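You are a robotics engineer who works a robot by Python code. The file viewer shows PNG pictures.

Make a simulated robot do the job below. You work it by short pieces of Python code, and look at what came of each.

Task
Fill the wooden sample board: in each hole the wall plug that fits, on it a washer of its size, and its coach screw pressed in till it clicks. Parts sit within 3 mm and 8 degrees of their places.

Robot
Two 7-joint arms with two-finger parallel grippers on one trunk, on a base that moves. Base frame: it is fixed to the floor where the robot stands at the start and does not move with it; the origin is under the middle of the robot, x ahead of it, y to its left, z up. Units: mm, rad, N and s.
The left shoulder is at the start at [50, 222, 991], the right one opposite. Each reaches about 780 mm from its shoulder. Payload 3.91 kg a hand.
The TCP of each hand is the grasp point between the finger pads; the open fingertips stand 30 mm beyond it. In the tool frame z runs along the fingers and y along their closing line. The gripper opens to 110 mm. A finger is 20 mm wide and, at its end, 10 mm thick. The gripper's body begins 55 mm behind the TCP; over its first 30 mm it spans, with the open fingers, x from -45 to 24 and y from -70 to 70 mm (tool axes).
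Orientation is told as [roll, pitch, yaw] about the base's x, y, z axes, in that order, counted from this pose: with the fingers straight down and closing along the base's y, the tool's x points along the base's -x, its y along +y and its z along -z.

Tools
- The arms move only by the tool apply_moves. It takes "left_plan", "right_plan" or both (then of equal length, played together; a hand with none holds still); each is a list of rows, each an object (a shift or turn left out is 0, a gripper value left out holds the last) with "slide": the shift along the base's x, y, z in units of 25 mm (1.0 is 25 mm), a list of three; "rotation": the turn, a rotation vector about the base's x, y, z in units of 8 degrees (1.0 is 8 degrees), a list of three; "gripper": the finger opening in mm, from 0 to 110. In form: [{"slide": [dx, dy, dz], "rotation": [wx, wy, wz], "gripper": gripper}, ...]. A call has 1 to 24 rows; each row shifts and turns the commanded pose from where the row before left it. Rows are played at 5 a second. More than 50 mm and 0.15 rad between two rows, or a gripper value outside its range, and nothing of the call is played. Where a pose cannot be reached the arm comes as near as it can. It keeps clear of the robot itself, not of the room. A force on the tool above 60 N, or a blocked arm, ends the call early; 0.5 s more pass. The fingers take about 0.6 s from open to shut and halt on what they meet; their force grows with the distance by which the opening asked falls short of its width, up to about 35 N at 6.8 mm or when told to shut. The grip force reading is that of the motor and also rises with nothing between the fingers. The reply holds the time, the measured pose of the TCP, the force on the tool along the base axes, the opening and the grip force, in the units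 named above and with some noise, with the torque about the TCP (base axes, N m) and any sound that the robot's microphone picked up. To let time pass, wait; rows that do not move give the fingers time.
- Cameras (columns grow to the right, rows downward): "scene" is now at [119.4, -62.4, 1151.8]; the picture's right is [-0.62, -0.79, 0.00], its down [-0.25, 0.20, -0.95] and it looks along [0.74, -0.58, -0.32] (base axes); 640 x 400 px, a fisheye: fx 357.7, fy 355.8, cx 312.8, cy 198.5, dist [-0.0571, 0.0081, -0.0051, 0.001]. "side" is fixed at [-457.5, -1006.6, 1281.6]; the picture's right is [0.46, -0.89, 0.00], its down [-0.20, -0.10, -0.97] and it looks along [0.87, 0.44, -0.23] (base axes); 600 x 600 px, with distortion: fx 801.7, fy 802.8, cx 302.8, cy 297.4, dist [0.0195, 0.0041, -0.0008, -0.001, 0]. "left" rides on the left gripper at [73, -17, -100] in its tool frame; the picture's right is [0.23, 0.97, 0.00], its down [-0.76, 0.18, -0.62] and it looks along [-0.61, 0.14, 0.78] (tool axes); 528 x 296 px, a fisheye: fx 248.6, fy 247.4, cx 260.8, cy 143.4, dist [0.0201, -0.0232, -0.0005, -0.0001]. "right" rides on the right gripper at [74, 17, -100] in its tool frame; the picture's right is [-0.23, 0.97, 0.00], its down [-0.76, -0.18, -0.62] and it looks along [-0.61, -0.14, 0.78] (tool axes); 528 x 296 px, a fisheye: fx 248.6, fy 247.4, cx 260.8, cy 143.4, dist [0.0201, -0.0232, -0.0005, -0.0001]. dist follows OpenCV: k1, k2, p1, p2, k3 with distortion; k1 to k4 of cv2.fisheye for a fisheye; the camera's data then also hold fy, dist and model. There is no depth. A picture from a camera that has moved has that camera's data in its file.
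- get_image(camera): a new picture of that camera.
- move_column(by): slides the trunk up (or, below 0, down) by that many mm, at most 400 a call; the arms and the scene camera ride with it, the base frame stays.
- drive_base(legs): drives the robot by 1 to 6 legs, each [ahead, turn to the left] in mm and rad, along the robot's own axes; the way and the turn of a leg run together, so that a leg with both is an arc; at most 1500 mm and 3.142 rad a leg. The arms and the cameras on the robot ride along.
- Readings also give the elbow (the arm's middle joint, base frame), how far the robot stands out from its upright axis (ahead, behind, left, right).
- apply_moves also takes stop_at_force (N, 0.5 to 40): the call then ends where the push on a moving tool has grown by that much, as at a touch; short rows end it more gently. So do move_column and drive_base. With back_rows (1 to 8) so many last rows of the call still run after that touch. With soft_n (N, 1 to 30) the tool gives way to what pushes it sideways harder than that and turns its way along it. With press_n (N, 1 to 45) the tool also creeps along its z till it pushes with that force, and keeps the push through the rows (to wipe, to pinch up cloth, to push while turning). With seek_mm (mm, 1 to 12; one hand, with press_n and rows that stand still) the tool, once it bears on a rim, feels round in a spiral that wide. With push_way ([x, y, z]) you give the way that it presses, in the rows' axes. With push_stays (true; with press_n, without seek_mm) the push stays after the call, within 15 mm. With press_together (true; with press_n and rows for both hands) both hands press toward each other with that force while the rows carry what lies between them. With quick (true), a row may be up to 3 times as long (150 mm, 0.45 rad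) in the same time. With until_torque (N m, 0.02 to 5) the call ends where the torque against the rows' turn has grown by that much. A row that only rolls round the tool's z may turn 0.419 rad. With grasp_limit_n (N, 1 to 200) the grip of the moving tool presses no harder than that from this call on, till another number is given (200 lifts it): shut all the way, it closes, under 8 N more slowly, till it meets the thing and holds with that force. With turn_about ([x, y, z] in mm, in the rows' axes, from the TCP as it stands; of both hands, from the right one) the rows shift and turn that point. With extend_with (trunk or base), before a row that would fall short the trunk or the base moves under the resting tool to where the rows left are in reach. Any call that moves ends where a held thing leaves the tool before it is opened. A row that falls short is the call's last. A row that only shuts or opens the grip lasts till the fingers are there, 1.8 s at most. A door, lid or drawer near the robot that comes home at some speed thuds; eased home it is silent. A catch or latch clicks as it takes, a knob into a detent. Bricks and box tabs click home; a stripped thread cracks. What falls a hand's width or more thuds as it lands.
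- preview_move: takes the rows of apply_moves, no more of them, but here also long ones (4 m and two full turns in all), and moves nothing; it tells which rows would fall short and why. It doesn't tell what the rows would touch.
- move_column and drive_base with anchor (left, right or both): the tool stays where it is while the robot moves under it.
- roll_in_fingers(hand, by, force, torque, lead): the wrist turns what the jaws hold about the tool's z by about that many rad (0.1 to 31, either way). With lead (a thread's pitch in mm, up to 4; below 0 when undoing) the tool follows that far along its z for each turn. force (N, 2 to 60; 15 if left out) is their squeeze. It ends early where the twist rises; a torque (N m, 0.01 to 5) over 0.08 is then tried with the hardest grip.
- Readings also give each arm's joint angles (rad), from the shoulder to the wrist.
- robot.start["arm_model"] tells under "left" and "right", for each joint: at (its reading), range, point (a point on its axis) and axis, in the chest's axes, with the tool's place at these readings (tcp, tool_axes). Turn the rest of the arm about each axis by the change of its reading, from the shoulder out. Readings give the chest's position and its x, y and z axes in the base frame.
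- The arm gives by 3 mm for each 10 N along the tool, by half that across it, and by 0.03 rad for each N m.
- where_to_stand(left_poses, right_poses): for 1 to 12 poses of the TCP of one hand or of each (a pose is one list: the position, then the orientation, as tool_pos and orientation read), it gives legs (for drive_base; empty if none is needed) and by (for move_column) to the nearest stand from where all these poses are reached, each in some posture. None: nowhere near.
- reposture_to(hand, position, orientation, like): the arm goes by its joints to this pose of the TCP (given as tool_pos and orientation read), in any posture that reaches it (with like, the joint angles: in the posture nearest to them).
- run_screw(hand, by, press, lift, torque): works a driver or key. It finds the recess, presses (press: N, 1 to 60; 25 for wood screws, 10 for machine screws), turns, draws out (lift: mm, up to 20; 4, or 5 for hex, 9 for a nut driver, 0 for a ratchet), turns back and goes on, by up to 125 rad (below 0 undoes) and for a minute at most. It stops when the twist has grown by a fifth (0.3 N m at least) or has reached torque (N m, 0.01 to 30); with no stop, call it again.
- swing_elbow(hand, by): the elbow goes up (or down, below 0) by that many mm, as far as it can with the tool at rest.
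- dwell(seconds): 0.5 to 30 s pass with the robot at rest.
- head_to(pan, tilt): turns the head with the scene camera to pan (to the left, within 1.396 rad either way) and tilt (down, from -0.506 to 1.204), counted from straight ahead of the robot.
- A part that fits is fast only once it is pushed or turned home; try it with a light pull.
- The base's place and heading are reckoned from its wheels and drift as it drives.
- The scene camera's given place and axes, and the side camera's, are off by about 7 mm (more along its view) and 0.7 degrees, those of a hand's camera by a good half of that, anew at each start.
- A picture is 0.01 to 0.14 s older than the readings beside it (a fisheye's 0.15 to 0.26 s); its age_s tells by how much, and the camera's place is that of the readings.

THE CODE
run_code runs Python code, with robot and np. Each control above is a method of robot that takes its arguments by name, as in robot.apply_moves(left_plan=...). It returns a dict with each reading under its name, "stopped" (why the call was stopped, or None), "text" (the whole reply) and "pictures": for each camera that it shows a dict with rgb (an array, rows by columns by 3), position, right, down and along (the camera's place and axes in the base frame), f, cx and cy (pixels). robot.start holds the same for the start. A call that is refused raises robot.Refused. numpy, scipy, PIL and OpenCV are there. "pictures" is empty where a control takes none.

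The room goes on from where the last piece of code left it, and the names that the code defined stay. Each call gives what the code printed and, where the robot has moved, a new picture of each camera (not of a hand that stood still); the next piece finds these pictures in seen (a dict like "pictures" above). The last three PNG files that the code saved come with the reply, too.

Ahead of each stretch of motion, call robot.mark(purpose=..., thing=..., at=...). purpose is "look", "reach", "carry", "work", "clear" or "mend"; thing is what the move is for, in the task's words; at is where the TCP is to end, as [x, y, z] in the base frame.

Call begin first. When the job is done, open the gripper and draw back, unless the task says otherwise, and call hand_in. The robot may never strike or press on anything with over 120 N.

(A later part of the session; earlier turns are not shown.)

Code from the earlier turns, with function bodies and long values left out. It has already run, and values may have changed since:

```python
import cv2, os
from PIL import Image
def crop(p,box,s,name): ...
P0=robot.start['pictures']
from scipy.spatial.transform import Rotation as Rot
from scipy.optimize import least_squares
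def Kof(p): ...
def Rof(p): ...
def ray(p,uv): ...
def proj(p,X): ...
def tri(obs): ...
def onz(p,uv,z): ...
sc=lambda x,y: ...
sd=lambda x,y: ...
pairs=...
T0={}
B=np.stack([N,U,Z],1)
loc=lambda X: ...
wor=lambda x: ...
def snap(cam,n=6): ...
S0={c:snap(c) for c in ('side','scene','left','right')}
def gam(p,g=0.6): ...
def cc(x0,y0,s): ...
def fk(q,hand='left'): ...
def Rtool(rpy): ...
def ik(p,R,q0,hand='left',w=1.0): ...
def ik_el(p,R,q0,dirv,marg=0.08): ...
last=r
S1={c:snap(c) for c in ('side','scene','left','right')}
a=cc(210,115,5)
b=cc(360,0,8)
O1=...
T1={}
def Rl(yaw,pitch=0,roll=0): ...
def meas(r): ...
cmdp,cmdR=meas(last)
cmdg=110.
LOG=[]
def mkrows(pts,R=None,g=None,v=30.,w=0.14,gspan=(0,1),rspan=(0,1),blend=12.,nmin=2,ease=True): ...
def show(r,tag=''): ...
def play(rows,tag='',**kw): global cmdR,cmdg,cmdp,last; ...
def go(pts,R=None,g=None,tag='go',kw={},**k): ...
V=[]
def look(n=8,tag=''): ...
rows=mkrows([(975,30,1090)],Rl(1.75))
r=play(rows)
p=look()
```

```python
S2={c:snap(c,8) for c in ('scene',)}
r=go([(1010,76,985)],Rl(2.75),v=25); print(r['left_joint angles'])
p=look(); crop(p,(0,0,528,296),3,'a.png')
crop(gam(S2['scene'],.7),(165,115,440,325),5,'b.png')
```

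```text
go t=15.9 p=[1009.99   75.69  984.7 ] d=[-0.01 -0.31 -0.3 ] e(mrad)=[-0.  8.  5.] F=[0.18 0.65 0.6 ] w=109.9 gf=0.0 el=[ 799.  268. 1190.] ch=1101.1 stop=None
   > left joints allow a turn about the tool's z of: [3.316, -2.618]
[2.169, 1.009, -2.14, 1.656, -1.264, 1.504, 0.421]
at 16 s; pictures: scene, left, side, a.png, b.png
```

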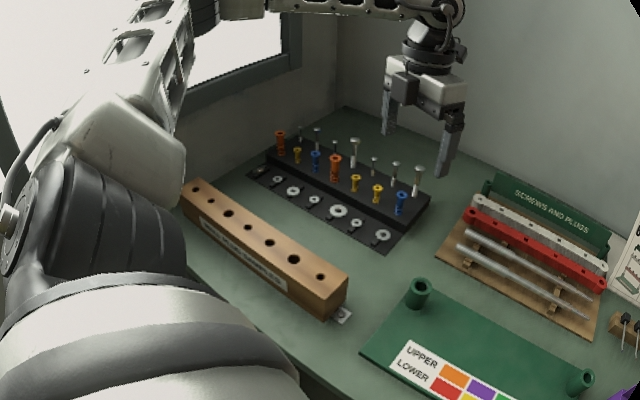

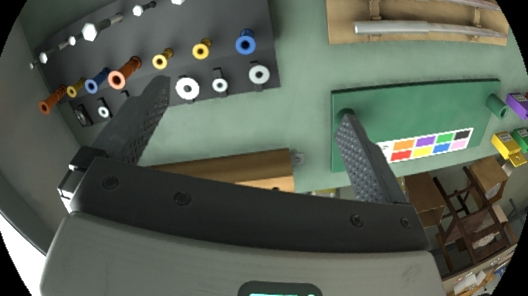

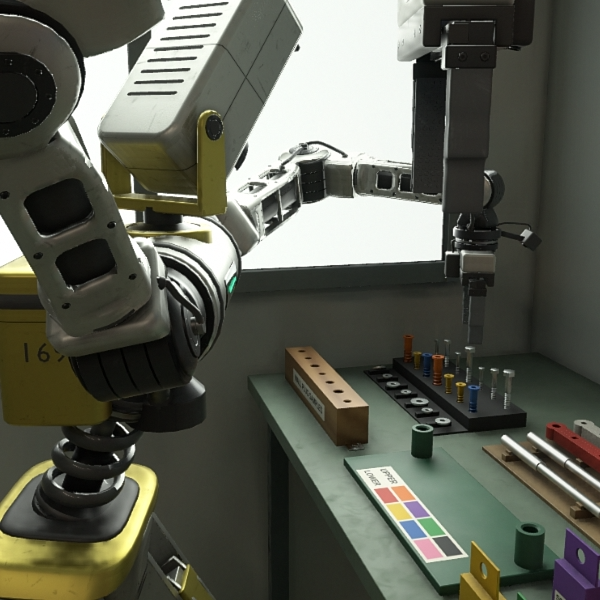

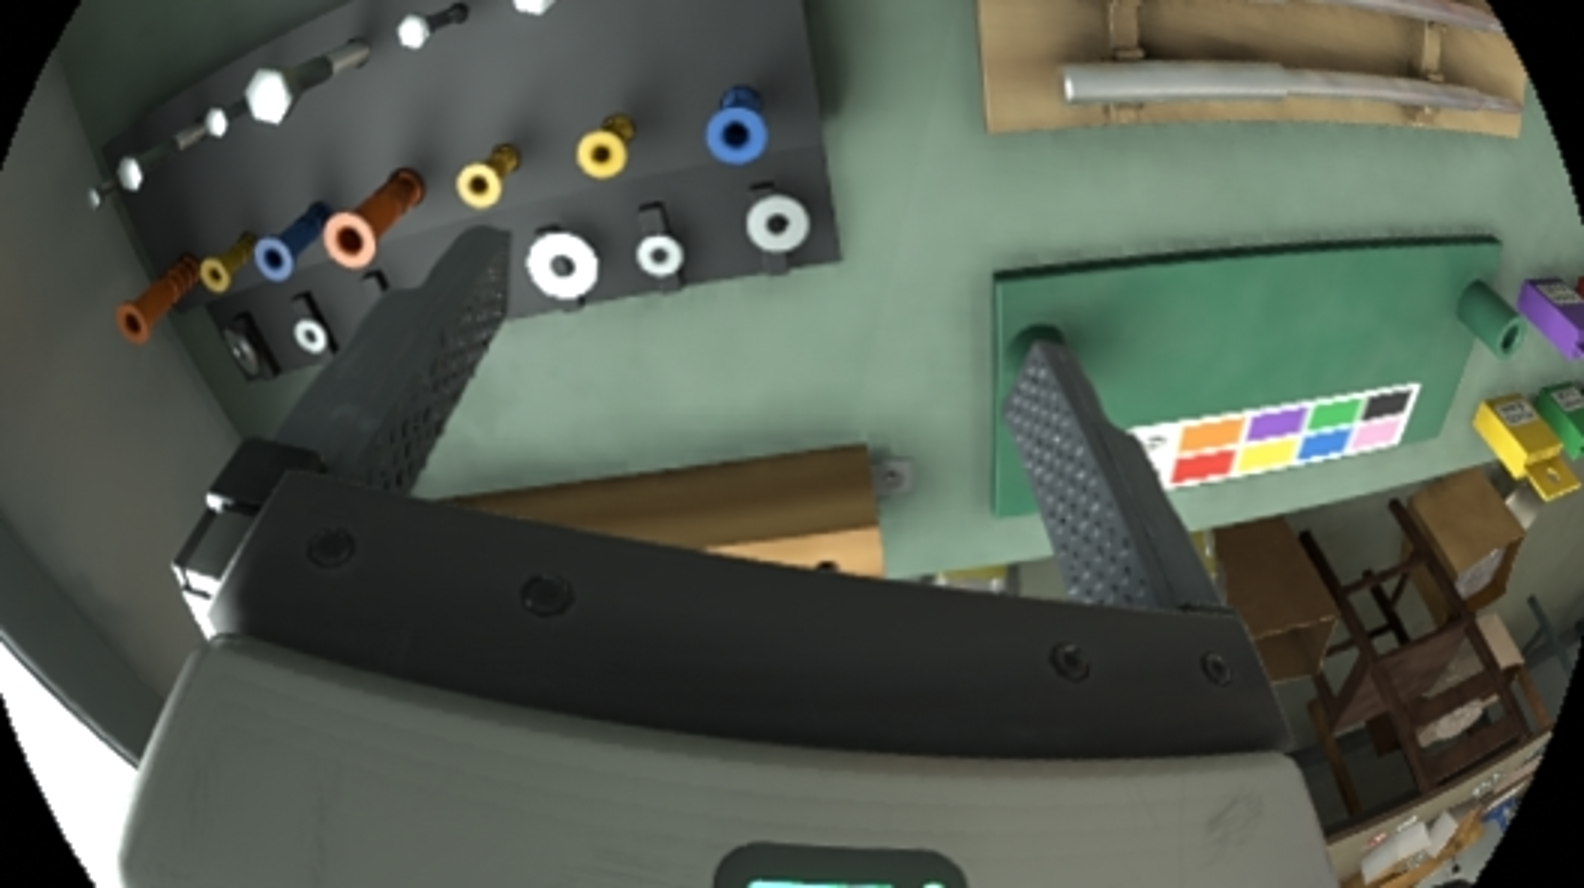

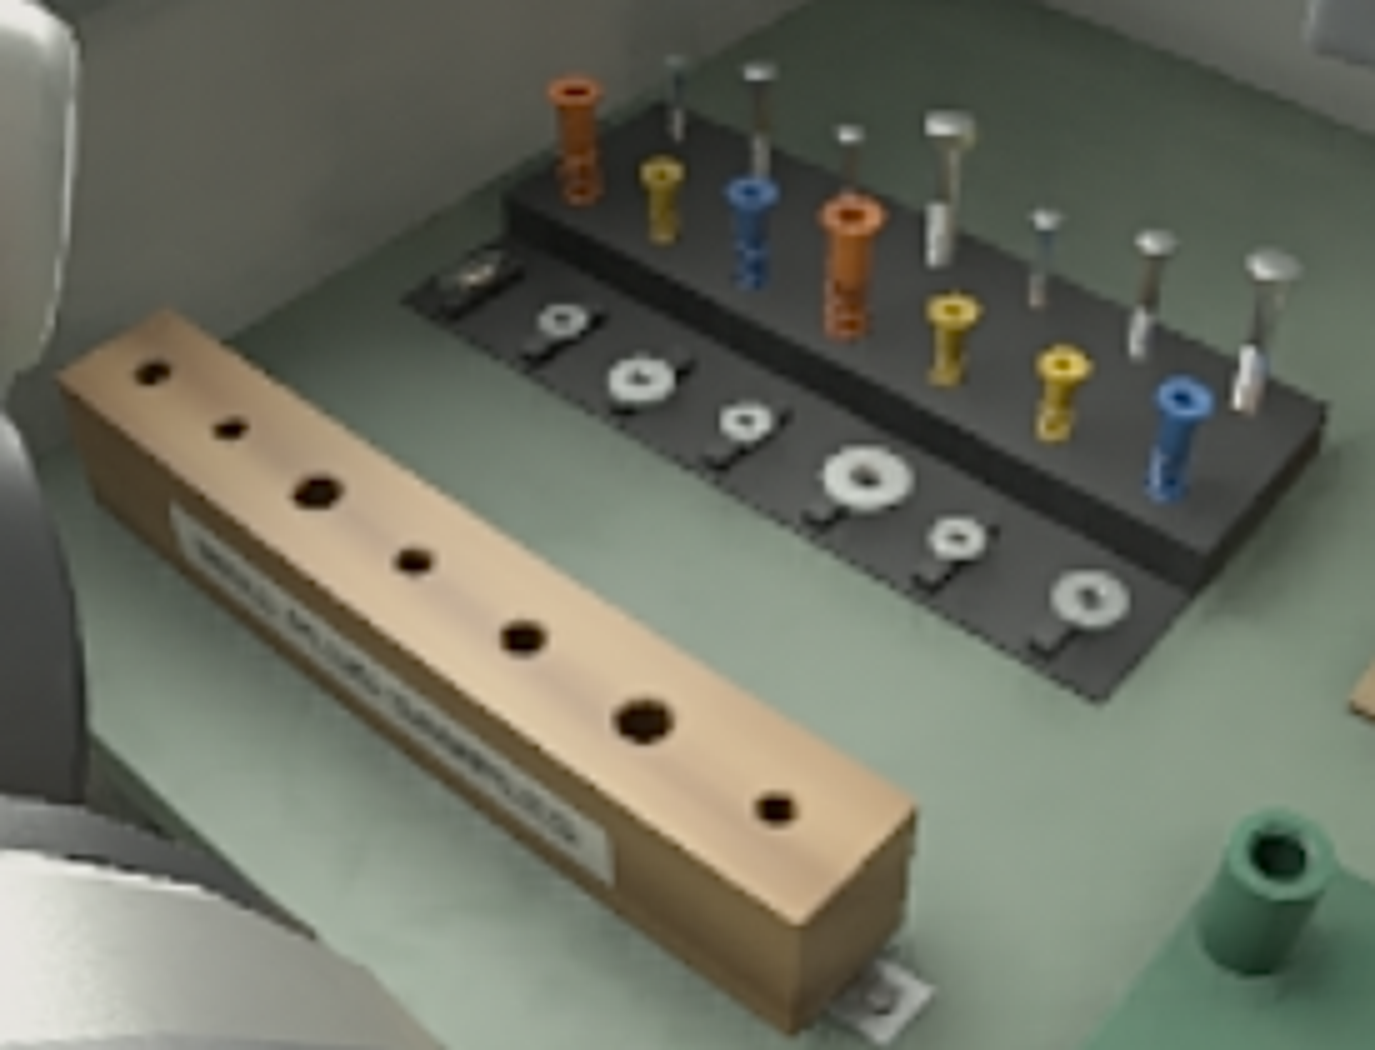

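```python
from scipy.ndimage import map_coordinates, gaussian_filter1d
def mkcam(p,pos,R): return dict(position=np.array(pos,float),right=R[:,0],down=R[:,1],along=R[:,2],R=R,**{k:p[k] for k in ('f','fy','cx','cy','dist','model')})
def Rof(p):
    if 'R' in p: return p['R']
    R=np.stack([p['right'],p['down'],p['along']],1); u,s,v=np.linalg.svd(R); return u@v
Mt0=np.mean([(loc(p['position'])-p['tp'])@p['tR'] for p in V],0); MR0=Rot.from_matrix([p['tR'].T@B.T@Rof(p) for p in V]).mean().as_matrix(); print(Mt0,MR0)
Mt0=np.array([73.3,-17.2,-100.2]); Mt,MR=Mt0.copy(),MR0.copy()
def camof(p,raw=False):
    if 'cam' in p and not raw: return p['cam']
    if 'tp' in p: return mkcam(p,p['tp']+p['tR']@Mt,p['tR']@MR)
    return mkcam(p,loc(p['position']),B.T@Rof(p))
def samp(img,uv,order=3):
    if img.ndim==3: return np.stack([samp(img[...,c],uv,order) for c in range(3)],-1)
    return map_coordinates(img,[uv[...,1],uv[...,0]],order=order,mode='nearest')
def rem(img,uv): return cv2.remap(img,uv[...,0].astype(np.float32),uv[...,1].astype(np.float32),cv2.INTER_CUBIC)
def fitcirc(p,X,r,pol,cam=None,span=None,ch='max',fixr=False,arc=None,it=4):
    # pol=+1: brighter outside
    cam=cam or camof(p); X=np.array(X,float); im=p['img']
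    g=im.max(2) if ch=='max' else (im@np.array(ch,np.float32))
    px=np.linalg.norm(X-cam['position'])/cam['f']
    th=np.linspace(0,2*np.pi,48,endpoint=False) if arc is None else np.radians(np.linspace(*arc,36)); e=np.c_[np.cos(th),np.sin(th),0*th]
    for i in range(it):
        sp=(span or max(1.6*px,1.2)) if i<2 else max(1.2*px,0.9)
        rr=np.linspace(max(r-sp,0.1),r+sp,41)
        v=rem(g,proj(cam,X+e[:,None]*rr[None,:,None])); d=gaussian_filter1d(v,2.5,axis=1,order=1,mode='nearest')*pol
        m=d.max(1); wgt=np.clip(d-0.5*m[:,None],0,None)+1e-9; re=(wgt*rr).sum(1)/wgt.sum(1)
        w=np.clip(m/max(np.median(m),1e-6),0,1); E=X[:2]+e[:,:2]*re[:,None]
        s=least_squares(lambda a:w*(np.linalg.norm(E-a[:2],axis=1)-(r if fixr else a[2])),[X[0],X[1],r],loss='cauchy',f_scale=0.25*px)
        X[:2]=s.x[:2]; r=s.x[2]
    return X,r,np.sqrt(np.mean(s.fun**2))/px,np.median(m)/(rr[1]-rr[0])*px
def ortho(p,n0,n1,u0,u1,z,s=6,cam=None,g=0.7):
    cam=cam or camof(p); uu,nn=np.meshgrid(np.arange(u1,u0,-1/s),np.arange(n1,n0,-1/s))
    return (255*(np.clip(rem(p['img'],proj(cam,np.stack([nn,uu,0*nn+z],-1))),0,255)/255)**g).astype(np.uint8)
SZ={'h':'MSLSMLS','p':'LSMLSSM','w':'LSMSLSM','s':'SMSLSML'}
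size=lambda k:SZ[k[0]][int(k[1])-1]
RAD={'h':dict(S=4.5,M=5.5,L=7),'p':dict(S=2.5,M=3,L=4),'w':dict(S=8,M=11,L=14)}
PT={k:v.copy() for k,v in T1.items() if k[0]!='s'}
for i in (1,2,3,7): PT[f'h{i}']=loc(T0[f'h{i}'])+[11,0,-8]
a=cc(165,115,5);b=cc(360,0,8);c=cc(0,0,3)
init=[(S2['scene'],a,dict(h1=(153,373),h2=(230,429),h3=(317,492),h4=(413,562),h5=(523,638),h6=(643,722),h7=(775,809),p1=(575,92),p2=(662,173),p3=(752,192),p4=(852,216),p5=(953,311),p6=(1063,364),p7=(1184,399),w2=(563,321),w3=(641,379),w4=(745,421),w5=(866,477),w6=(957,537),w7=(1090,598))),
(V[0],b,{**{k:v[1] for k,v in O1.items() if k[0]!='s'},'h3':(870,139),'h2':(954,174),'h1':(1031,207)}),
(V[1],c,dict(p7=(634,168),p6=(609,242),p5=(585,314),p4=(557,400),p3=(544,445),p2=(534,486),w7=(746,167),w6=(720,248),w5=(688,306),w4=(668,373),w3=(656,427),w2=(626,472),h7=(1013,320),h6=(968,383),h5=(928,441),h4=(890,493),h3=(856,538))),
(V[2],c,dict(p7=(736,135),p6=(602,154),p5=(479,185),p4=(350,240),p3=(274,259),p2=(215,274),p1=(133,323),w7=(778,223),w6=(660,255),w5=(563,265),w2=(310,336))),
(S0['side'],sd,{k:v[1] for k,v in pairs.items() if k[0] in 'h'})]
OBS=[]
for p,f,d in init:
    out=[]
    for k,uv in d.items():
        cam=camof(p); X=onz(cam,f(*uv),PT[k][2])
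        X,rr,e,m=fitcirc(p,X,RAD[k[0]][size(k)],-1 if k[0]=='w' else 1)
        uv2=proj(cam,X); out.append(f'{k}:{rr:.1f}/{e:.2f}/{np.linalg.norm(uv2-f(*uv)):.1f}')
        if np.linalg.norm(uv2-f(*uv))>0.6: uv2=np.array(f(*uv))
        OBS.append((p,k,uv2,0.35 if k[0]=='w' else 0.15))
    print(' '.join(out))
TOOLOBS=[]
def BA(sp=0.3,sr=0.0015,verbose=True):
    global Mt,MR
    vs=[];[vs.append(o[0]) for o in OBS if not any(o[0] is v for v in vs)]
    ks=sorted({o[1] for o in OBS}); grp=[[o for o in OBS if o[0] is v] for v in vs]
    G=[(np.array([ks.index(o[1]) for o in g]),np.array([o[2] for o in g]),np.array([o[3] for o in g])) for g in grp]
    X0=np.array([PT[k] for k in ks]); base=[None if 'tp' in v else camof(v,True) for v in vs]
    def unpack(x):
        mt=Mt0+x[:3]; mr=Rot.from_rotvec(x[3:6]/1000).as_matrix()@MR0; D=x[6:6+6*len(vs)].reshape(-1,6); cams=[]; dR=Rot.from_rotvec(D[:,3:]/1000).as_matrix()
        for v,d,b0,dr in zip(vs,D,base,dR):
            if b0 is None: R=dr@v['tR']; cams.append(mkcam(v,v['tp']+d[:3]+R@mt,R@mr))
            else: cams.append(mkcam(v,b0['position']+d[:3],dr@b0['R']))
        return mt,mr,D,cams,X0+x[6+6*len(vs):].reshape(-1,3)
    def f(x):
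        mt,mr,D,cams,X=unpack(x); res=[x[:3]/3,x[3:6]/6]
        for v,d,cam,(ii,uv,sg) in zip(vs,D,cams,G):
            res+=[d[:3]/sp,d[3:]/(sr*1000)] if 'tp' in v else [d[:3]/9,d[3:]/14]
            res.append(((proj(cam,X[ii])-uv)/sg[:,None]).ravel())
        res.append((X-X0).ravel()/100)
        for fn in TOOLOBS: res.append(fn(mkcam(V[0],mt,mr),dict(zip(ks,X))))
        return np.concatenate(res)
    s=least_squares(f,np.zeros(6+6*len(vs)+3*len(ks)),method='lm'); s=least_squares(f,s.x,loss='soft_l1',f_scale=2,max_nfev=8)
    Mt,MR,D,cams,X=unpack(s.x); sd_=np.sqrt(np.diag(np.linalg.inv(s.jac.T@s.jac)))
    print('mount',Mt,s.x[3:6],'+-',sd_[:6],'cost',s.cost,len(s.fun)-len(s.x)-X.size)
    for v,d,cam,(ii,uv,sg) in zip(vs,D,cams,G):
        v['cam']=cam
        if verbose: print(' view',v.get('tag','fixed'),d,'rms px',np.sqrt(np.mean((proj(cam,X[ii])-uv)**2)).round(2),len(ii))
    for i,k in enumerate(ks):
        PT[k]=X[i]
        if verbose: print(k,X[i],sd_[6+6*len(vs)+3*i:][:3])
BA()
```

```text
[  72.84  -17.47 -100.28] [[ 0.23 -0.76 -0.61]
 [ 0.97  0.18  0.14]
 [-0.   -0.62  0.78]]
h1:6.5/0.13/0.2 h2:5.6/0.22/0.0 h3:7.8/0.17/0.3 h4:5.6/0.17/0.2 h5:6.8/0.14/0.1 h6:8.1/0.17/0.2 h7:5.2/0.17/0.1 p1:4.1/0.30/0.2 p2:2.1/0.26/0.2 p3:3.1/0.13/0.3 p4:4.6/0.16/0.1 p5:3.0/0.09/0.3 p6:2.7/0.09/0.2 p7:3.1/0.20/0.4 w2:9.6/0.20/0.3 w3:12.4/0.18/0.1 w4:9.2/0.23/0.3 w5:15.3/0.16/0.1 w6:9.5/0.19/0.1 w7:12.5/0.19/0.0
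h4:5.0/0.08/0.1 h5:6.0/0.07/0.1 h6:7.5/0.11/0.1 p1:4.3/0.06/0.2 p2:2.6/0.11/0.4 p3:3.4/0.06/0.2 p4:4.2/0.04/0.0 p5:2.8/0.05/0.1 p6:2.7/0.04/0.2 p7:3.4/0.06/0.2 w2:9.9/0.09/0.1 w3:12.7/0.13/0.1 w4:9.9/0.11/0.2 w5:16.3/0.14/0.1 w6:10.1/0.12/0.1 w7:13.0/0.21/0.1 h3:7.4/0.07/0.1 h2:4.7/0.06/0.1 h1:5.7/0.09/0.1
p7:4.2/0.07/0.2 p6:2.7/0.03/0.1 p5:3.1/0.11/0.1 p4:4.9/0.07/0.3 p3:4.0/0.11/0.4 p2:2.8/0.04/0.1 w7:13.0/0.21/0.2 w6:9.9/0.24/0.2 w5:16.3/0.24/0.2 w4:10.0/0.24/0.2 w3:12.6/0.19/0.1 w2:9.5/0.14/0.3 h7:5.3/0.07/0.1 h6:8.1/0.12/0.2 h5:6.5/0.07/0.1 h4:5.0/0.06/0.1 h3:7.7/0.08/0.2
p7:4.3/0.08/0.3 p6:3.1/0.10/0.5 p5:3.6/0.09/0.3 p4:5.7/0.07/0.3 p3:4.7/0.06/0.4 p2:3.1/0.12/0.1 p1:5.3/0.07/0.2 w7:12.7/0.11/0.4 w6:9.5/0.13/0.3 w5:16.1/0.15/0.4 w2:9.7/0.10/0.1
h1:6.2/0.05/0.1 h2:5.4/0.08/0.3 h3:7.3/0.11/0.1 h4:5.4/0.10/0.2 h5:6.5/0.13/0.1 h6:7.6/0.13/0.1 h7:5.8/0.12/0.1
mount [  75.66  -18.27 -100.92] [-7.01 -5.47 -7.91] +- [0.83 0.93 2.82 1.44 1.89 4.45] cost 43.38570534924651 88
 view fixed [ -4.58  -5.98  -0.9    9.66 -10.28  11.16] rms px 0.08 20
 view start [-0.1   0.08 -0.02  0.34  0.29  9.86] rms px 0.09 19
 view  [ 0.24  0.08  0.14  0.54 -0.67  0.44] rms px 0.09 17
 view  [ -0.12  -0.14  -0.11  -0.76   0.63 -10.34] rms px 0.08 11
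 view fixed [  3.91 -13.21  -8.86  10.99   2.88  -0.91] rms px 0.06 7
h1 [810.06 362.24 854.3 ] [1.55 1.99 3.25]
h2 [810.24 316.5  853.98] [1.4  1.7  3.17]
h3 [810.29 270.7  853.25] [1.24 1.31 3.06]
h4 [810.09 225.   853.07] [1.1  1.13 3.03]
h5 [809.96 178.73 852.79] [0.96 0.97 2.99]
h6 [810.03 132.64 852.09] [0.84 0.84 2.97]
h7 [809.78  86.27 851.93] [0.75 0.73 2.96]
p1 [1020.18  361.76  868.81] [1.65 1.74 3.23]
p2 [1020.62  316.55  847.93] [1.46 1.5  3.23]
p3 [1021.08  271.17  857.82] [1.27 1.28 3.15]
p4 [1021.3   225.02  867.36] [1.1  1.09 3.08]
p5 [1021.74  179.46  846.46] [0.93 0.93 3.08]
p6 [1022.    133.5   845.53] [0.78 0.8  3.05]
p7 [1022.21   87.14  855.08] [0.66 0.7  3.01]
w2 [962.63 316.28 809.58] [1.45 1.61 3.35]
w3 [956.21 269.7  808.37] [1.33 1.5  3.35]
w4 [963.06 225.17 807.51] [1.19 1.3  3.3 ]
w5 [967.22 174.56 807.69] [0.93 0.94 3.17]
w6 [963.35 132.84 806.92] [0.8  0.8  3.13]
w7 [968.47  82.7  806.3 ] [0.67 0.67 3.09]
at 16 s; pictures: none, as the robot has not moved
```

```python
RD=Rl(np.pi)
r=go([(1022,87,915)],RD,g=36,v=22); print(r['left_joint angles'])
p=look(); crop(p,(0,0,528,296),3,'a.png'); crop(gam(p,.6),(170,40,370,200),7,'b.png')
print(proj(camof(p),PT['p7'])*3)
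```

```text
go t=17.5 p=[1021.71   87.21  915.7 ] d=[-0.29  0.21  0.7 ] e(mrad)=[-2.  6.  3.] F=[-0.33 -0.37  0.7 ] w=36.4 gf=0.0 el=[ 806.  270. 1160.] ch=1101.0 stop=None
   > left joints allow a turn about the tool's z of: [3.665, -2.269]
[2.005, 1.026, -2.152, 1.63, -1.353, 1.363, 0.778]
[778.69 255.82]
at 17 s; pictures: scene, left, side, a.png, b.png
```

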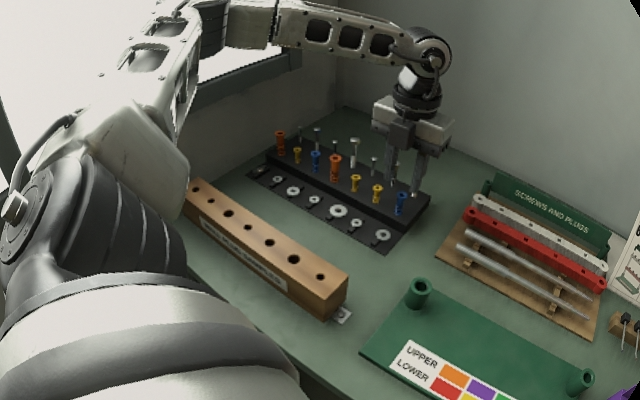

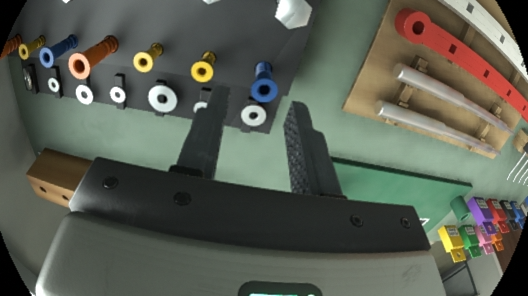

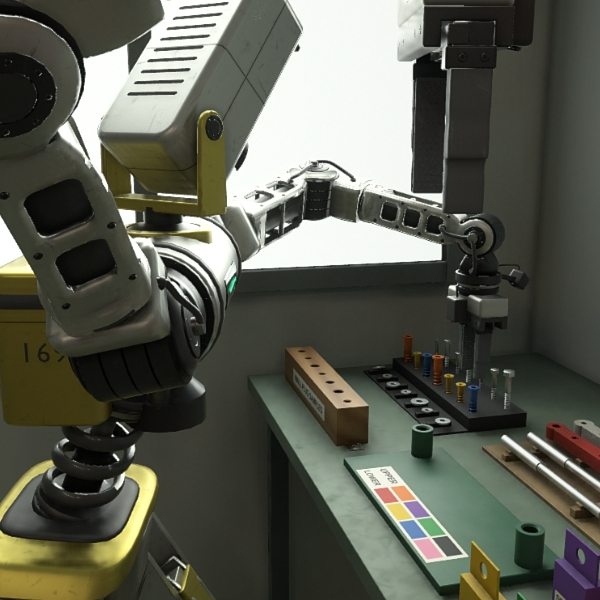

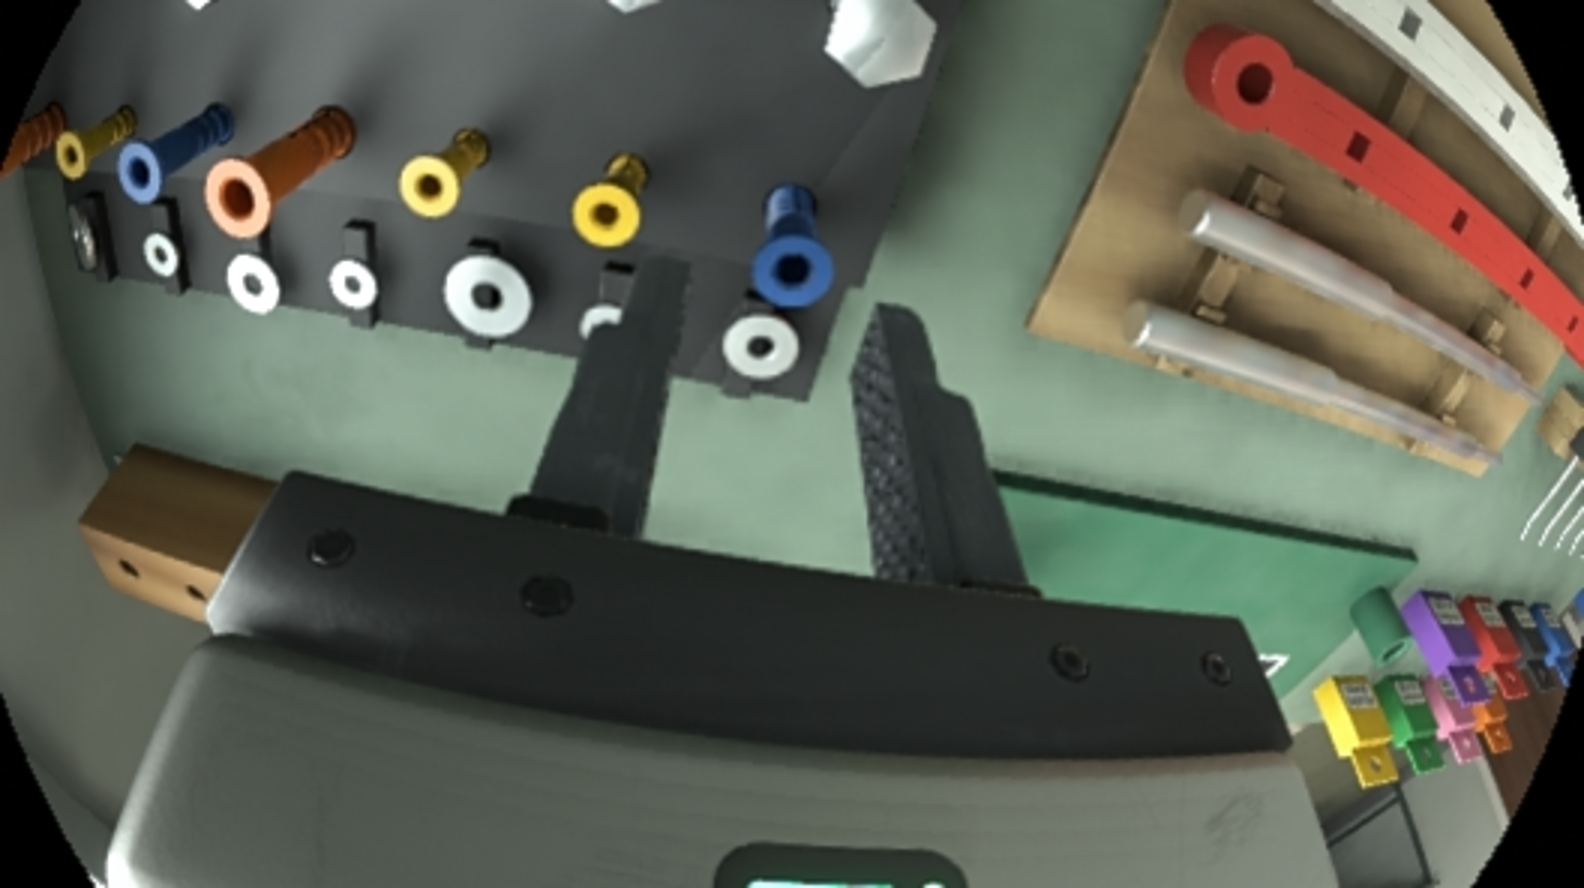

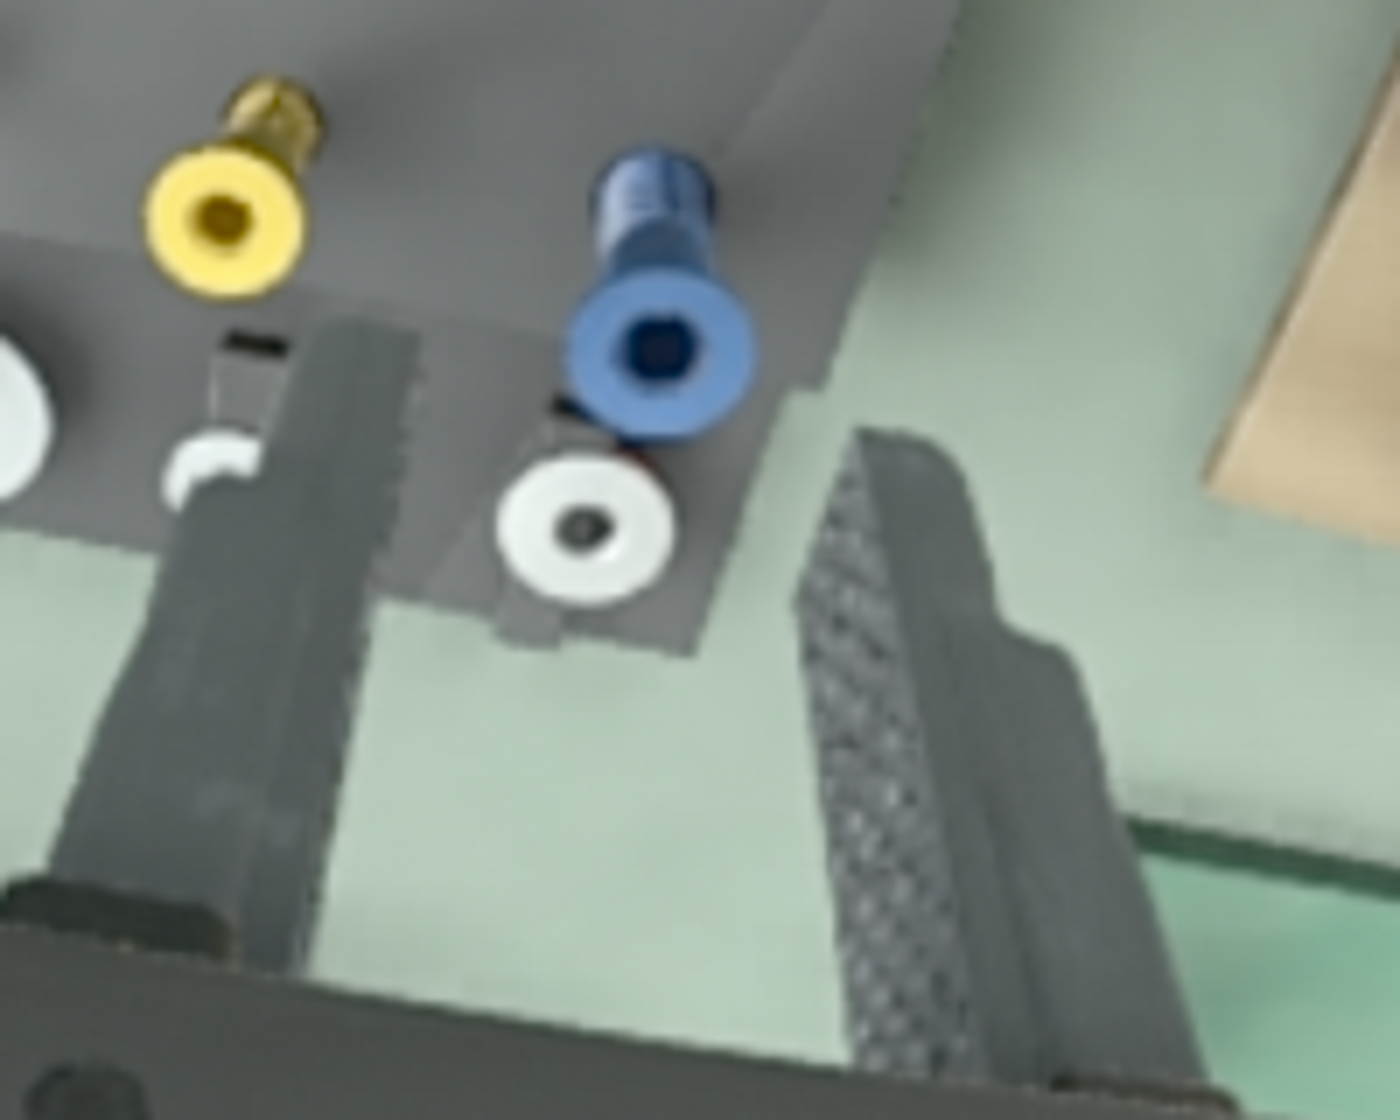

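```python
def addobs(p,f,d,sig=None):
    out=[]
    for k,uv in d.items():
        cam=camof(p); X=onz(cam,f(*uv),PT[k][2])
        if k[0]=='p':
            Xi,ri,e,m=fitcirc(p,X,dict(S=3.1,M=4.1,L=5.2)[size(k)],1)
            X,rr,e,m=fitcirc(p,Xi,dict(S=8,M=9,L=10.5)[size(k)],-1); out.append(f'({ri:.1f},{np.round((X-Xi)[:2],2)})'); X=(X+Xi)/2
        else: X,rr,e,m=fitcirc(p,X,RAD[k[0]][size(k)],-1 if k[0]=='w' else 1)
        uv2=proj(cam,X); out.append(f'{k}:{rr:.1f}/{e:.2f}/{np.linalg.norm(uv2-f(*uv)):.1f}')
        OBS.append((p,k,uv2,0.35 if k[0]=='w' else 0.15))
    print(' '.join(out))
RAD={'h':dict(S=5.2,M=6.3,L=7.8),'w':dict(S=9.3,M=12.3,L=15.5)}
c=cc(0,0,3)
addobs(V[3],c,dict(p7=(793,270),p6=(606,214),p5=(430,186),p4=(238,197),p3=(141,172),p2=(72,154),w7=(760,346),w5=(488,296),w4=(353,284),w3=(253,284),w2=(161,254),h1=(129,569)))
BA(sp=1.0,sr=0.005)
def drawfing(p,box,s,name,extra=[]):
    im=np.array(Image.fromarray(gam(p,.55)).crop(box).resize(((box[2]-box[0])*s,(box[3]-box[1])*s),Image.BICUBIC)); cam=mkcam(p,Mt,MR)
    def ln(P,col,cam=cam):
        uv=((proj(cam,P)-box[:2]+.5)*s-.5); cv2.polylines(im,[np.round(uv*16).astype(np.int32)],False,col,1,cv2.LINE_AA,4)
    for sg in (1,-1):
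        y=sg*p['w']/2
        for A_,B_ in [((10,y,-20),(10,y,30)),((10,y,30),(-10,y,30)),((-10,y,30),(-10,y,-20)),((10,y,30),(10,y+sg*10,30))]: ln(np.linspace(A_,B_,12),(255,0,0))
    for P in extra: ln(P,(0,255,0),camof(p))
    if name: Image.fromarray(im).save(name)
    return im
drawfing(V[2],(110,60,400,210),5,'a.png');drawfing(V[3],(170,70,370,200),7,'b.png');
```

```text
(4.2,[-0.65 -0.23]) p7:9.6/0.12/0.3 (3.1,[-0.41 -0.09]) p6:8.4/0.10/0.3 (3.3,[-0.2   0.26]) p5:8.3/0.11/0.4 (5.6,[0.01 0.22]) p4:10.9/0.10/0.8 (4.7,[-0.02  0.16]) p3:9.4/0.12/0.8 (3.1,[-0.23  0.88]) p2:8.3/0.16/0.6 w7:12.5/0.14/0.4 w5:15.4/0.09/0.6 w4:9.5/0.13/0.3 w3:12.5/0.14/0.3 w2:9.2/0.11/0.3 h1:5.9/0.15/0.3
mount [  76.16  -16.22 -100.29] [-4.59 -4.39 -0.88] +- [1.1  1.1  2.78 2.74 2.84 4.55] cost 27.232766936784127 112
 view fixed [-2.35 -2.85  1.46  3.76 -9.74  4.2 ] rms px 0.1 20
 view start [-0.1   0.54 -0.19  0.48 -2.32  9.4 ] rms px 0.09 19
 view  [ 1.04 -0.19  0.55  0.06 -0.62 -2.63] rms px 0.07 17
 view  [ -0.97  -1.33   1.05  -2.34   0.88 -19.23] rms px 0.07 11
 view fixed [ 0.95 -3.41 -3.11  5.39  1.7  -7.33] rms px 0.06 7
 view  [ 0.06  0.96 -1.6   0.11  1.6   5.58] rms px 0.07 12
h1 [814.79 360.82 854.6 ] [1.92 2.52 3.41]
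h2 [814.56 314.97 854.72] [1.77 2.32 3.36]
h3 [814.21 269.13 854.37] [1.62 1.98 3.26]
h4 [813.68 223.54 854.48] [1.48 1.76 3.21]
h5 [813.22 177.4  854.49] [1.36 1.58 3.17]
h6 [812.98 131.48 854.08] [1.25 1.41 3.14]
h7 [812.42  85.32 854.18] [1.18 1.28 3.11]
p1 [1024.05  358.63  869.44] [1.97 2.33 3.42]
p2 [1023.88  313.17  849.02] [1.79 2.09 3.41]
p3 [1023.7   267.49  859.3 ] [1.62 1.82 3.31]
p4 [1023.41  221.44  869.23] [1.44 1.58 3.22]
p5 [1023.27  175.73  849.08] [1.31 1.4  3.23]
p6 [1022.96  129.95  848.75] [1.18 1.23 3.18]
p7 [1022.67   83.96  858.63] [1.07 1.09 3.13]
w2 [966.23 313.33 810.72] [1.78 2.17 3.52]
w3 [959.19 266.52 810.35] [1.62 1.9  3.44]
w4 [965.48 221.98 810.07] [1.47 1.67 3.38]
w5 [969.28 171.72 810.24] [1.32 1.43 3.32]
w6 [964.99 130.12 809.98] [1.22 1.31 3.29]
w7 [969.46  80.38 809.82] [1.12 1.14 3.23]
at 17 s; pictures: a.png, b.png
```

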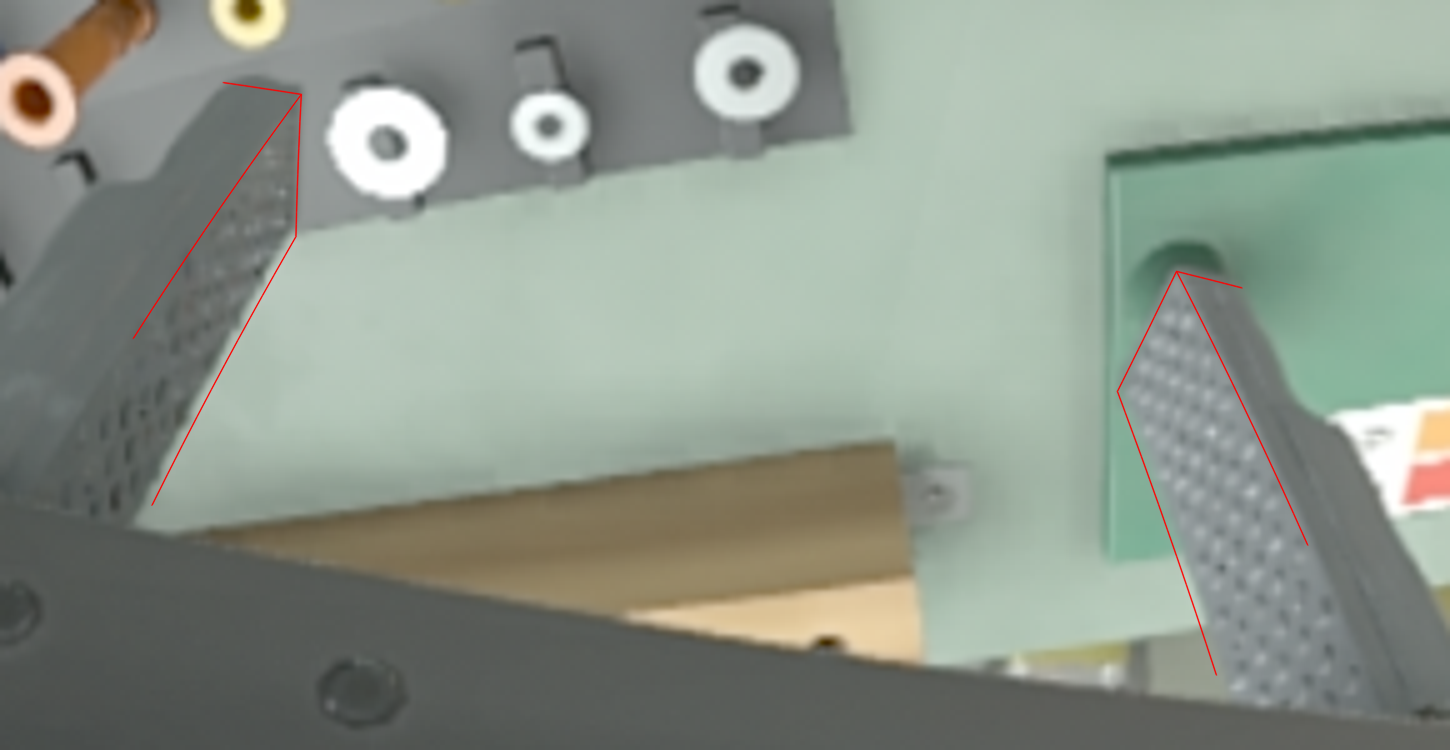

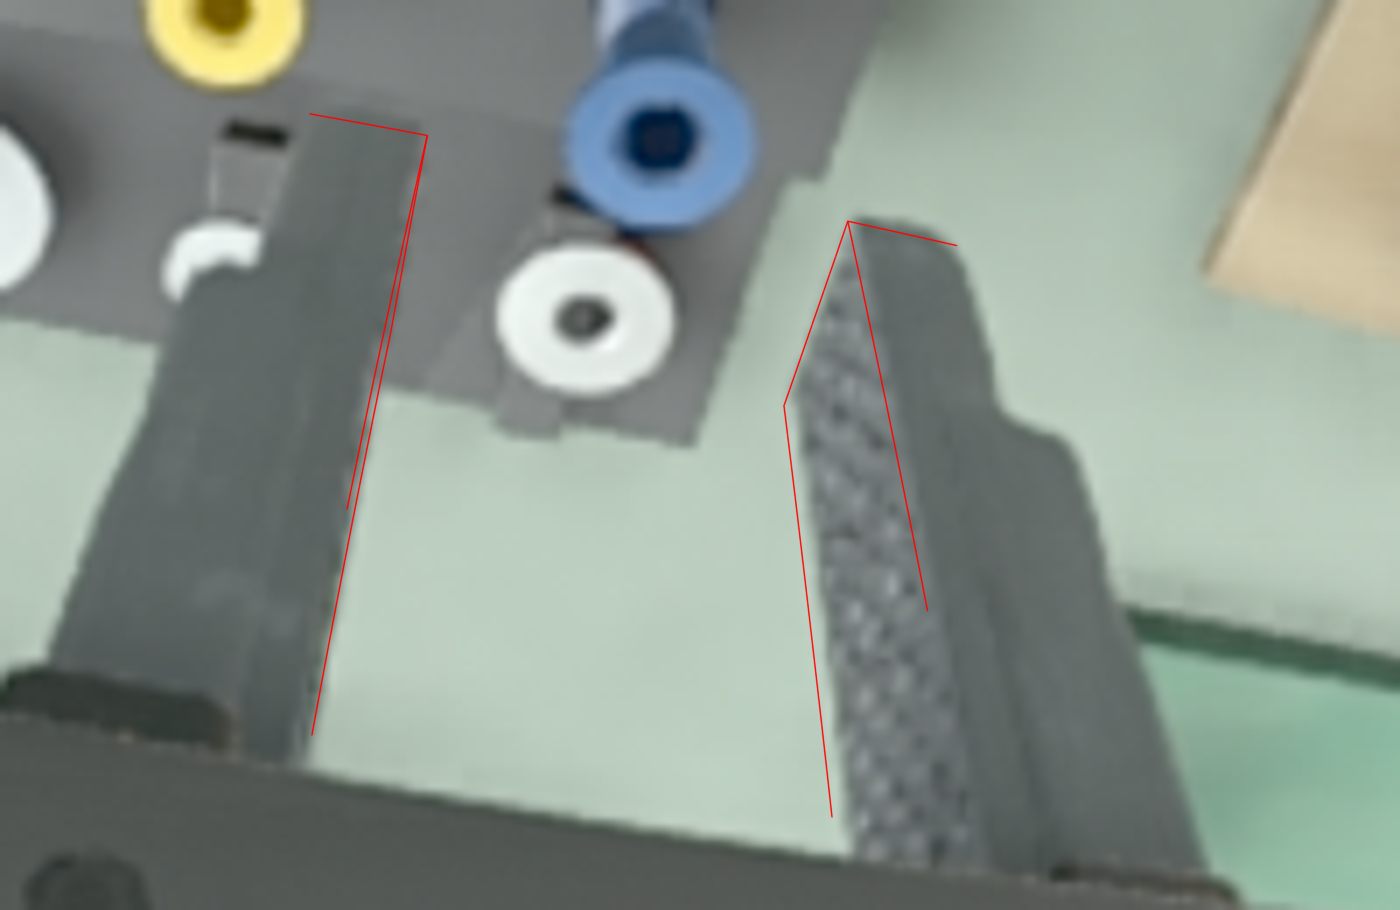

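```python
def feat(p,keys=('p7','p6','p4','p2')):
    cam=V[3]['cam']; return np.array([proj(cam,fitcirc(p,PT[k],dict(S=8.3,M=9.5,L=10.9)[size(k)],-1,cam=cam)[0]) for k in keys]).ravel()
print(feat(V[3]))
for i in range(3): q=snap('left',1); print(feat(q),q['age_s'],q['position'])
for i in range(2):
    last=robot.dwell(seconds=0.5); show(last)
    q=snap('left',4); print(feat(q),q['age_s'],q['position'])
```

```text
[263.87  90.34 201.5   71.5   78.41  65.97  22.9   51.44]
[263.85  90.34 201.49  71.51  78.41  65.98  22.89  51.44] 0.252 [ 811.4 -744.3 1015.5]
[263.88  90.33 201.5   71.5   78.41  65.98  22.9   51.44] 0.252 [ 811.4 -744.3 1015.5]
[263.86  90.33 201.5   71.49  78.4   65.98  22.9   51.45] 0.252 [ 811.4 -744.3 1015.5]
 t=18.0 p=[1021.78   87.29  915.6 ] d=[-0.22  0.29  0.6 ] e(mrad)=[-2.  6.  3.] F=[-0.45  0.54 -0.5 ] w=36.4 gf=0.2 el=[ 806.  270. 1160.] ch=1101.0 stop=None
   > left_mean force: [0.07, 0.04, -0.06]
[263.7   90.81 201.33  71.72  78.13  65.86  22.76  51.1 ] 0.23 [ 811.4 -744.4 1015.4]
 t=18.5 p=[1021.71   87.21  915.6 ] d=[-0.29  0.21  0.6 ] e(mrad)=[-2.  6.  3.] F=[ 0.04 -0.71  0.4 ] w=36.4 gf=0.1 el=[ 806.  270. 1160.] ch=1101.0 stop=None
   > left_mean force: [-0.23, -0.09, -0.19]
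[263.74  90.81 201.28  71.71  78.02  65.88  22.7   51.14] 0.241 [ 811.4 -744.4 1015.3]
at 18 s; pictures: scene, side
```

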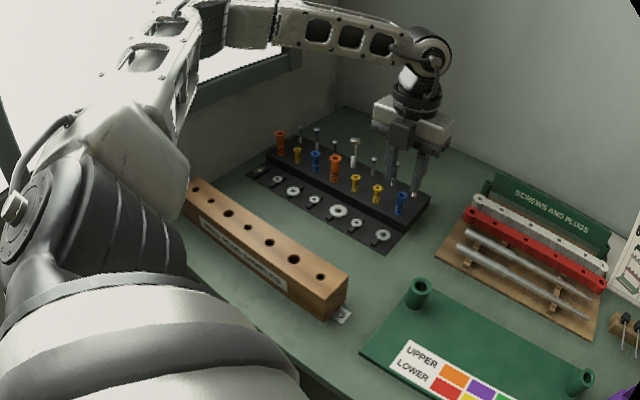

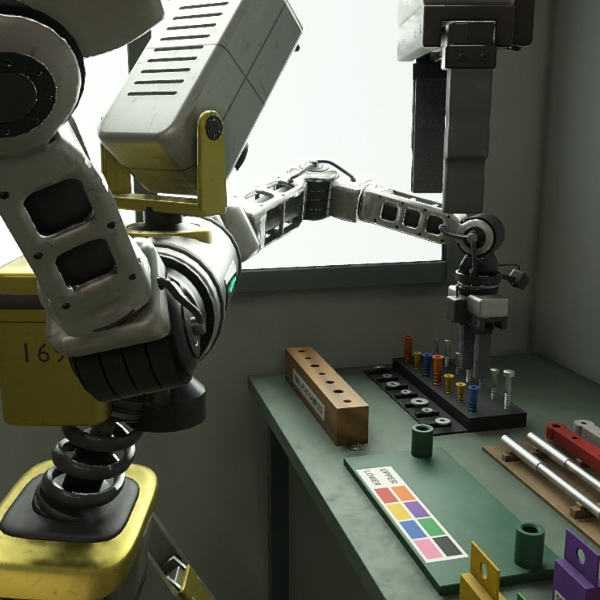

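```python
def look(n=6,tag='',wait=True):
    global last
    if wait: last=robot.dwell(seconds=0.5)
    p=snap('left',n); p['tp'],p['tR']=meas(last); p['cp'],p['cR']=cmdp.copy(),cmdR.copy(); p['w']=last['left_grip_width']; p['tag']=tag; p['q']=last['left_joint angles']; V.append(p); return p
old=V.pop(); OBS[:]=[o for o in OBS if o[0] is not old]
p=look(8,'above p7',wait=False)
addobs(p,c,dict(p7=(793,270),p6=(606,214),p5=(430,186),p4=(238,197),p3=(141,172),p2=(72,154),w7=(760,346),w5=(488,296),w4=(353,284),w3=(253,284),w2=(161,254),h1=(129,569)))
for i,lam in ((2,0.027),(1,0.0055)):
    v=V[i]; v['tp0'],v['tR0']=v['tp'],v['tR']; v['tp']=v['tp']-lam*(v['cp']-V[i-1]['cp']); v['tR']=Rot.from_rotvec(-lam*Rot.from_matrix(v['cR']@V[i-1]['cR'].T).as_rotvec()).as_matrix()@v['tR']
fa=cc(110,60,5);fb=cc(170,70,7)
FP=np.array([(10,-55.6,30),(-10,-55.6,30),(10,55.6,30),(-10,55.6,30),(10,-18.9,30),(10,18.9,30),(-10,18.9,30)])
FU=np.array([fa(301,84),fa(295,225),fa(1177,272),fa(1120,385),fb(421,119),fb(858,215),fb(793,393)])
TOOLOBS[:]=[lambda cam,X:((proj(cam,FP)-FU)/0.6).ravel(),
 lambda cam,X:np.array([X[a][2]-X[b][2] for a,b in [('h1','h7'),('h2','h6'),('h3','h5'),('h4','h5'),('h4','h6'),('h4','h7'),('p1','p4'),('p2','p6'),('p5','p6'),('p3','p7')]])/0.1]
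BA(sp=0.5,sr=0.0025)
print(proj(mkcam(p,Mt,MR),FP)-FU)
for v in V: print((loc(v['position'])-v.get('tp0',v['tp']))@v.get('tR0',v['tR']), 1000*Rot.from_matrix(B.T@Rof(v)@(v.get('tR0',v['tR'])@MR0).T).as_rotvec())
```

```text
(4.2,[-0.49 -0.38]) p7:9.4/0.11/0.9 (3.1,[-0.35 -0.21]) p6:8.2/0.12/0.7 (3.1,[-0.35  0.32]) p5:8.2/0.12/0.7 (5.5,[-0.08  0.08]) p4:10.8/0.11/1.1 (4.6,[-0.04  0.2 ]) p3:9.4/0.11/1.1 (3.0,[-0.29  0.54]) p2:8.2/0.11/0.8 w7:12.3/0.12/0.8 w5:15.2/0.11/1.0 w4:9.3/0.12/0.5 w3:12.3/0.16/0.7 w2:9.1/0.11/0.7 h1:5.9/0.12/0.6
mount [  75.71  -17.02 -101.52] [-5.6  -4.82 -7.94] +- [0.36 0.38 0.46 1.64 1.68 2.62] cost 25.924881593246777 136
 view fixed [-1.55 -3.65  5.06  3.65 -6.82  5.5 ] rms px 0.11 20
 view start [-0.09  0.2   0.01  1.12 -0.07  2.64] rms px 0.09 19
 view  [ 0.53  0.17  0.43  1.49 -2.09 -0.06] rms px 0.07 17
 view  [-0.37 -0.72 -0.07 -3.18  0.51 -1.27] rms px 0.07 11
 view fixed [ 1.77 -2.08 -1.29  4.72 -0.84 -5.86] rms px 0.06 7
 view above p7 [-0.03  0.25 -0.37  0.24  0.49 -0.5 ] rms px 0.06 12
h1 [814.21 360.8  856.98] [1.04 1.08 0.81]
h2 [814.13 315.16 856.95] [0.95 1.04 0.82]
h3 [813.7  268.88 856.96] [0.86 0.92 0.82]
h4 [813.22 223.33 856.97] [0.78 0.83 0.81]
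h5 [812.8  177.15 856.98] [0.71 0.76 0.82]
h6 [812.52 130.97 856.95] [0.66 0.7  0.82]
h7 [812.02  84.88 856.97] [0.64 0.65 0.81]
p1 [1023.74  358.88  871.4 ] [0.97 0.97 0.76]
p2 [1023.5   313.2   851.12] [0.86 0.85 0.77]
p3 [1023.22  267.57  861.27] [0.75 0.73 0.74]
p4 [1022.87  221.34  871.41] [0.65 0.64 0.76]
p5 [1022.63  175.5   851.16] [0.57 0.55 0.77]
p6 [1022.27  129.56  851.14] [0.5  0.47 0.77]
p7 [1021.89   83.47  861.26] [0.45 0.42 0.74]
w2 [965.74 313.49 812.73] [0.93 1.03 1.  ]
w3 [958.63 266.48 812.54] [0.85 0.89 0.99]
w4 [964.91 221.78 812.25] [0.76 0.76 0.97]
w5 [968.61 171.41 812.65] [0.67 0.62 0.95]
w6 [964.27 129.73 812.54] [0.63 0.61 1.01]
w7 [968.71  79.88 812.53] [0.56 0.49 0.9 ]
[[-0.06 -0.15]
 [-0.18  0.05]
 [ 0.39 -1.03]
 [-0.13  0.2 ]
 [ 0.38  0.41]
 [-0.19 -0.25]
 [-0.25  0.51]]
[  73.97  -18.13 -100.69] [ 0.73 -2.45  1.97]
[  72.25  -17.32 -100.48] [ 0.07 -2.78 -1.26]
[ 72.29 -16.96 -99.66] [-1.98 -1.09 -0.68]
[  73.86  -17.48 -100.18] [ 3.18  0.9  -0.15]
at 18 s; pictures: none, as the robot has not moved
```

```python
def truetcp(p):
    cam=camof(p); R=cam['R']@MR.T; return cam['position']-R@Mt,R
tp,tR=truetcp(V[-1]); print(tp,1000*Rot.from_matrix(tR@RD.T).as_rotvec())
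tgt=PT['p7']+[0,0,27.0]; d=tgt-tp
robot.mark(purpose='reach',thing='blue wall plug',at=list(wor(tgt)))
r=go([cmdp+[d[0],d[1],d[2]*0.5],cmdp+d],RD@tR.T@cmdR,g=28,v=9)
p=look(tag='at p7'); drawfing(p,(190,60,330,170),9,'a.png')
r=play([{'gripper':0}],'grip',grasp_limit_n=20)
p=look(tag='grip p7'); show(last); drawfing(p,(190,60,330,170),9,'b.png');
```

```text
[1021.68   87.46  915.23] [-1.76  6.49  2.91]
go t=19.9 p=[1021.96   82.41  889.3 ] d=[-0.25 -0.6   1.27] e(mrad)=[-5.  1.  4.] F=[-0.09  0.35  0.4 ] w=28.0 gf=0.2 el=[ 813.  266. 1150.] ch=1101.0 stop=None
   > left joints allow a turn about the tool's z of: [3.665, -2.269]
grip t=21.4 p=[1021.96   82.41  889.6 ] d=[-0.25 -0.6   1.57] e(mrad)=[-5.  1.  4.] F=[-0.68 -0.6  -0.9 ] w=17.5 gf=19.9 el=[ 813.  266. 1150.] ch=1101.0 stop=None
   > left_mean force: [0.06, -0.13, -0.08]
   > left joints allow a turn about the tool's z of: [3.665, -2.269]
 t=21.9 p=[1021.96   82.41  889.6 ] d=[-0.25 -0.6   1.57] e(mrad)=[-5.  1.  4.] F=[0.25 0.58 0.6 ] w=17.5 gf=20.3 el=[ 813.  266. 1150.] ch=1101.0 stop=None
   > left_mean force: [-0.04, -0.12, 0.26]
at 22 s; pictures: scene, left, side, a.png, b.png
```

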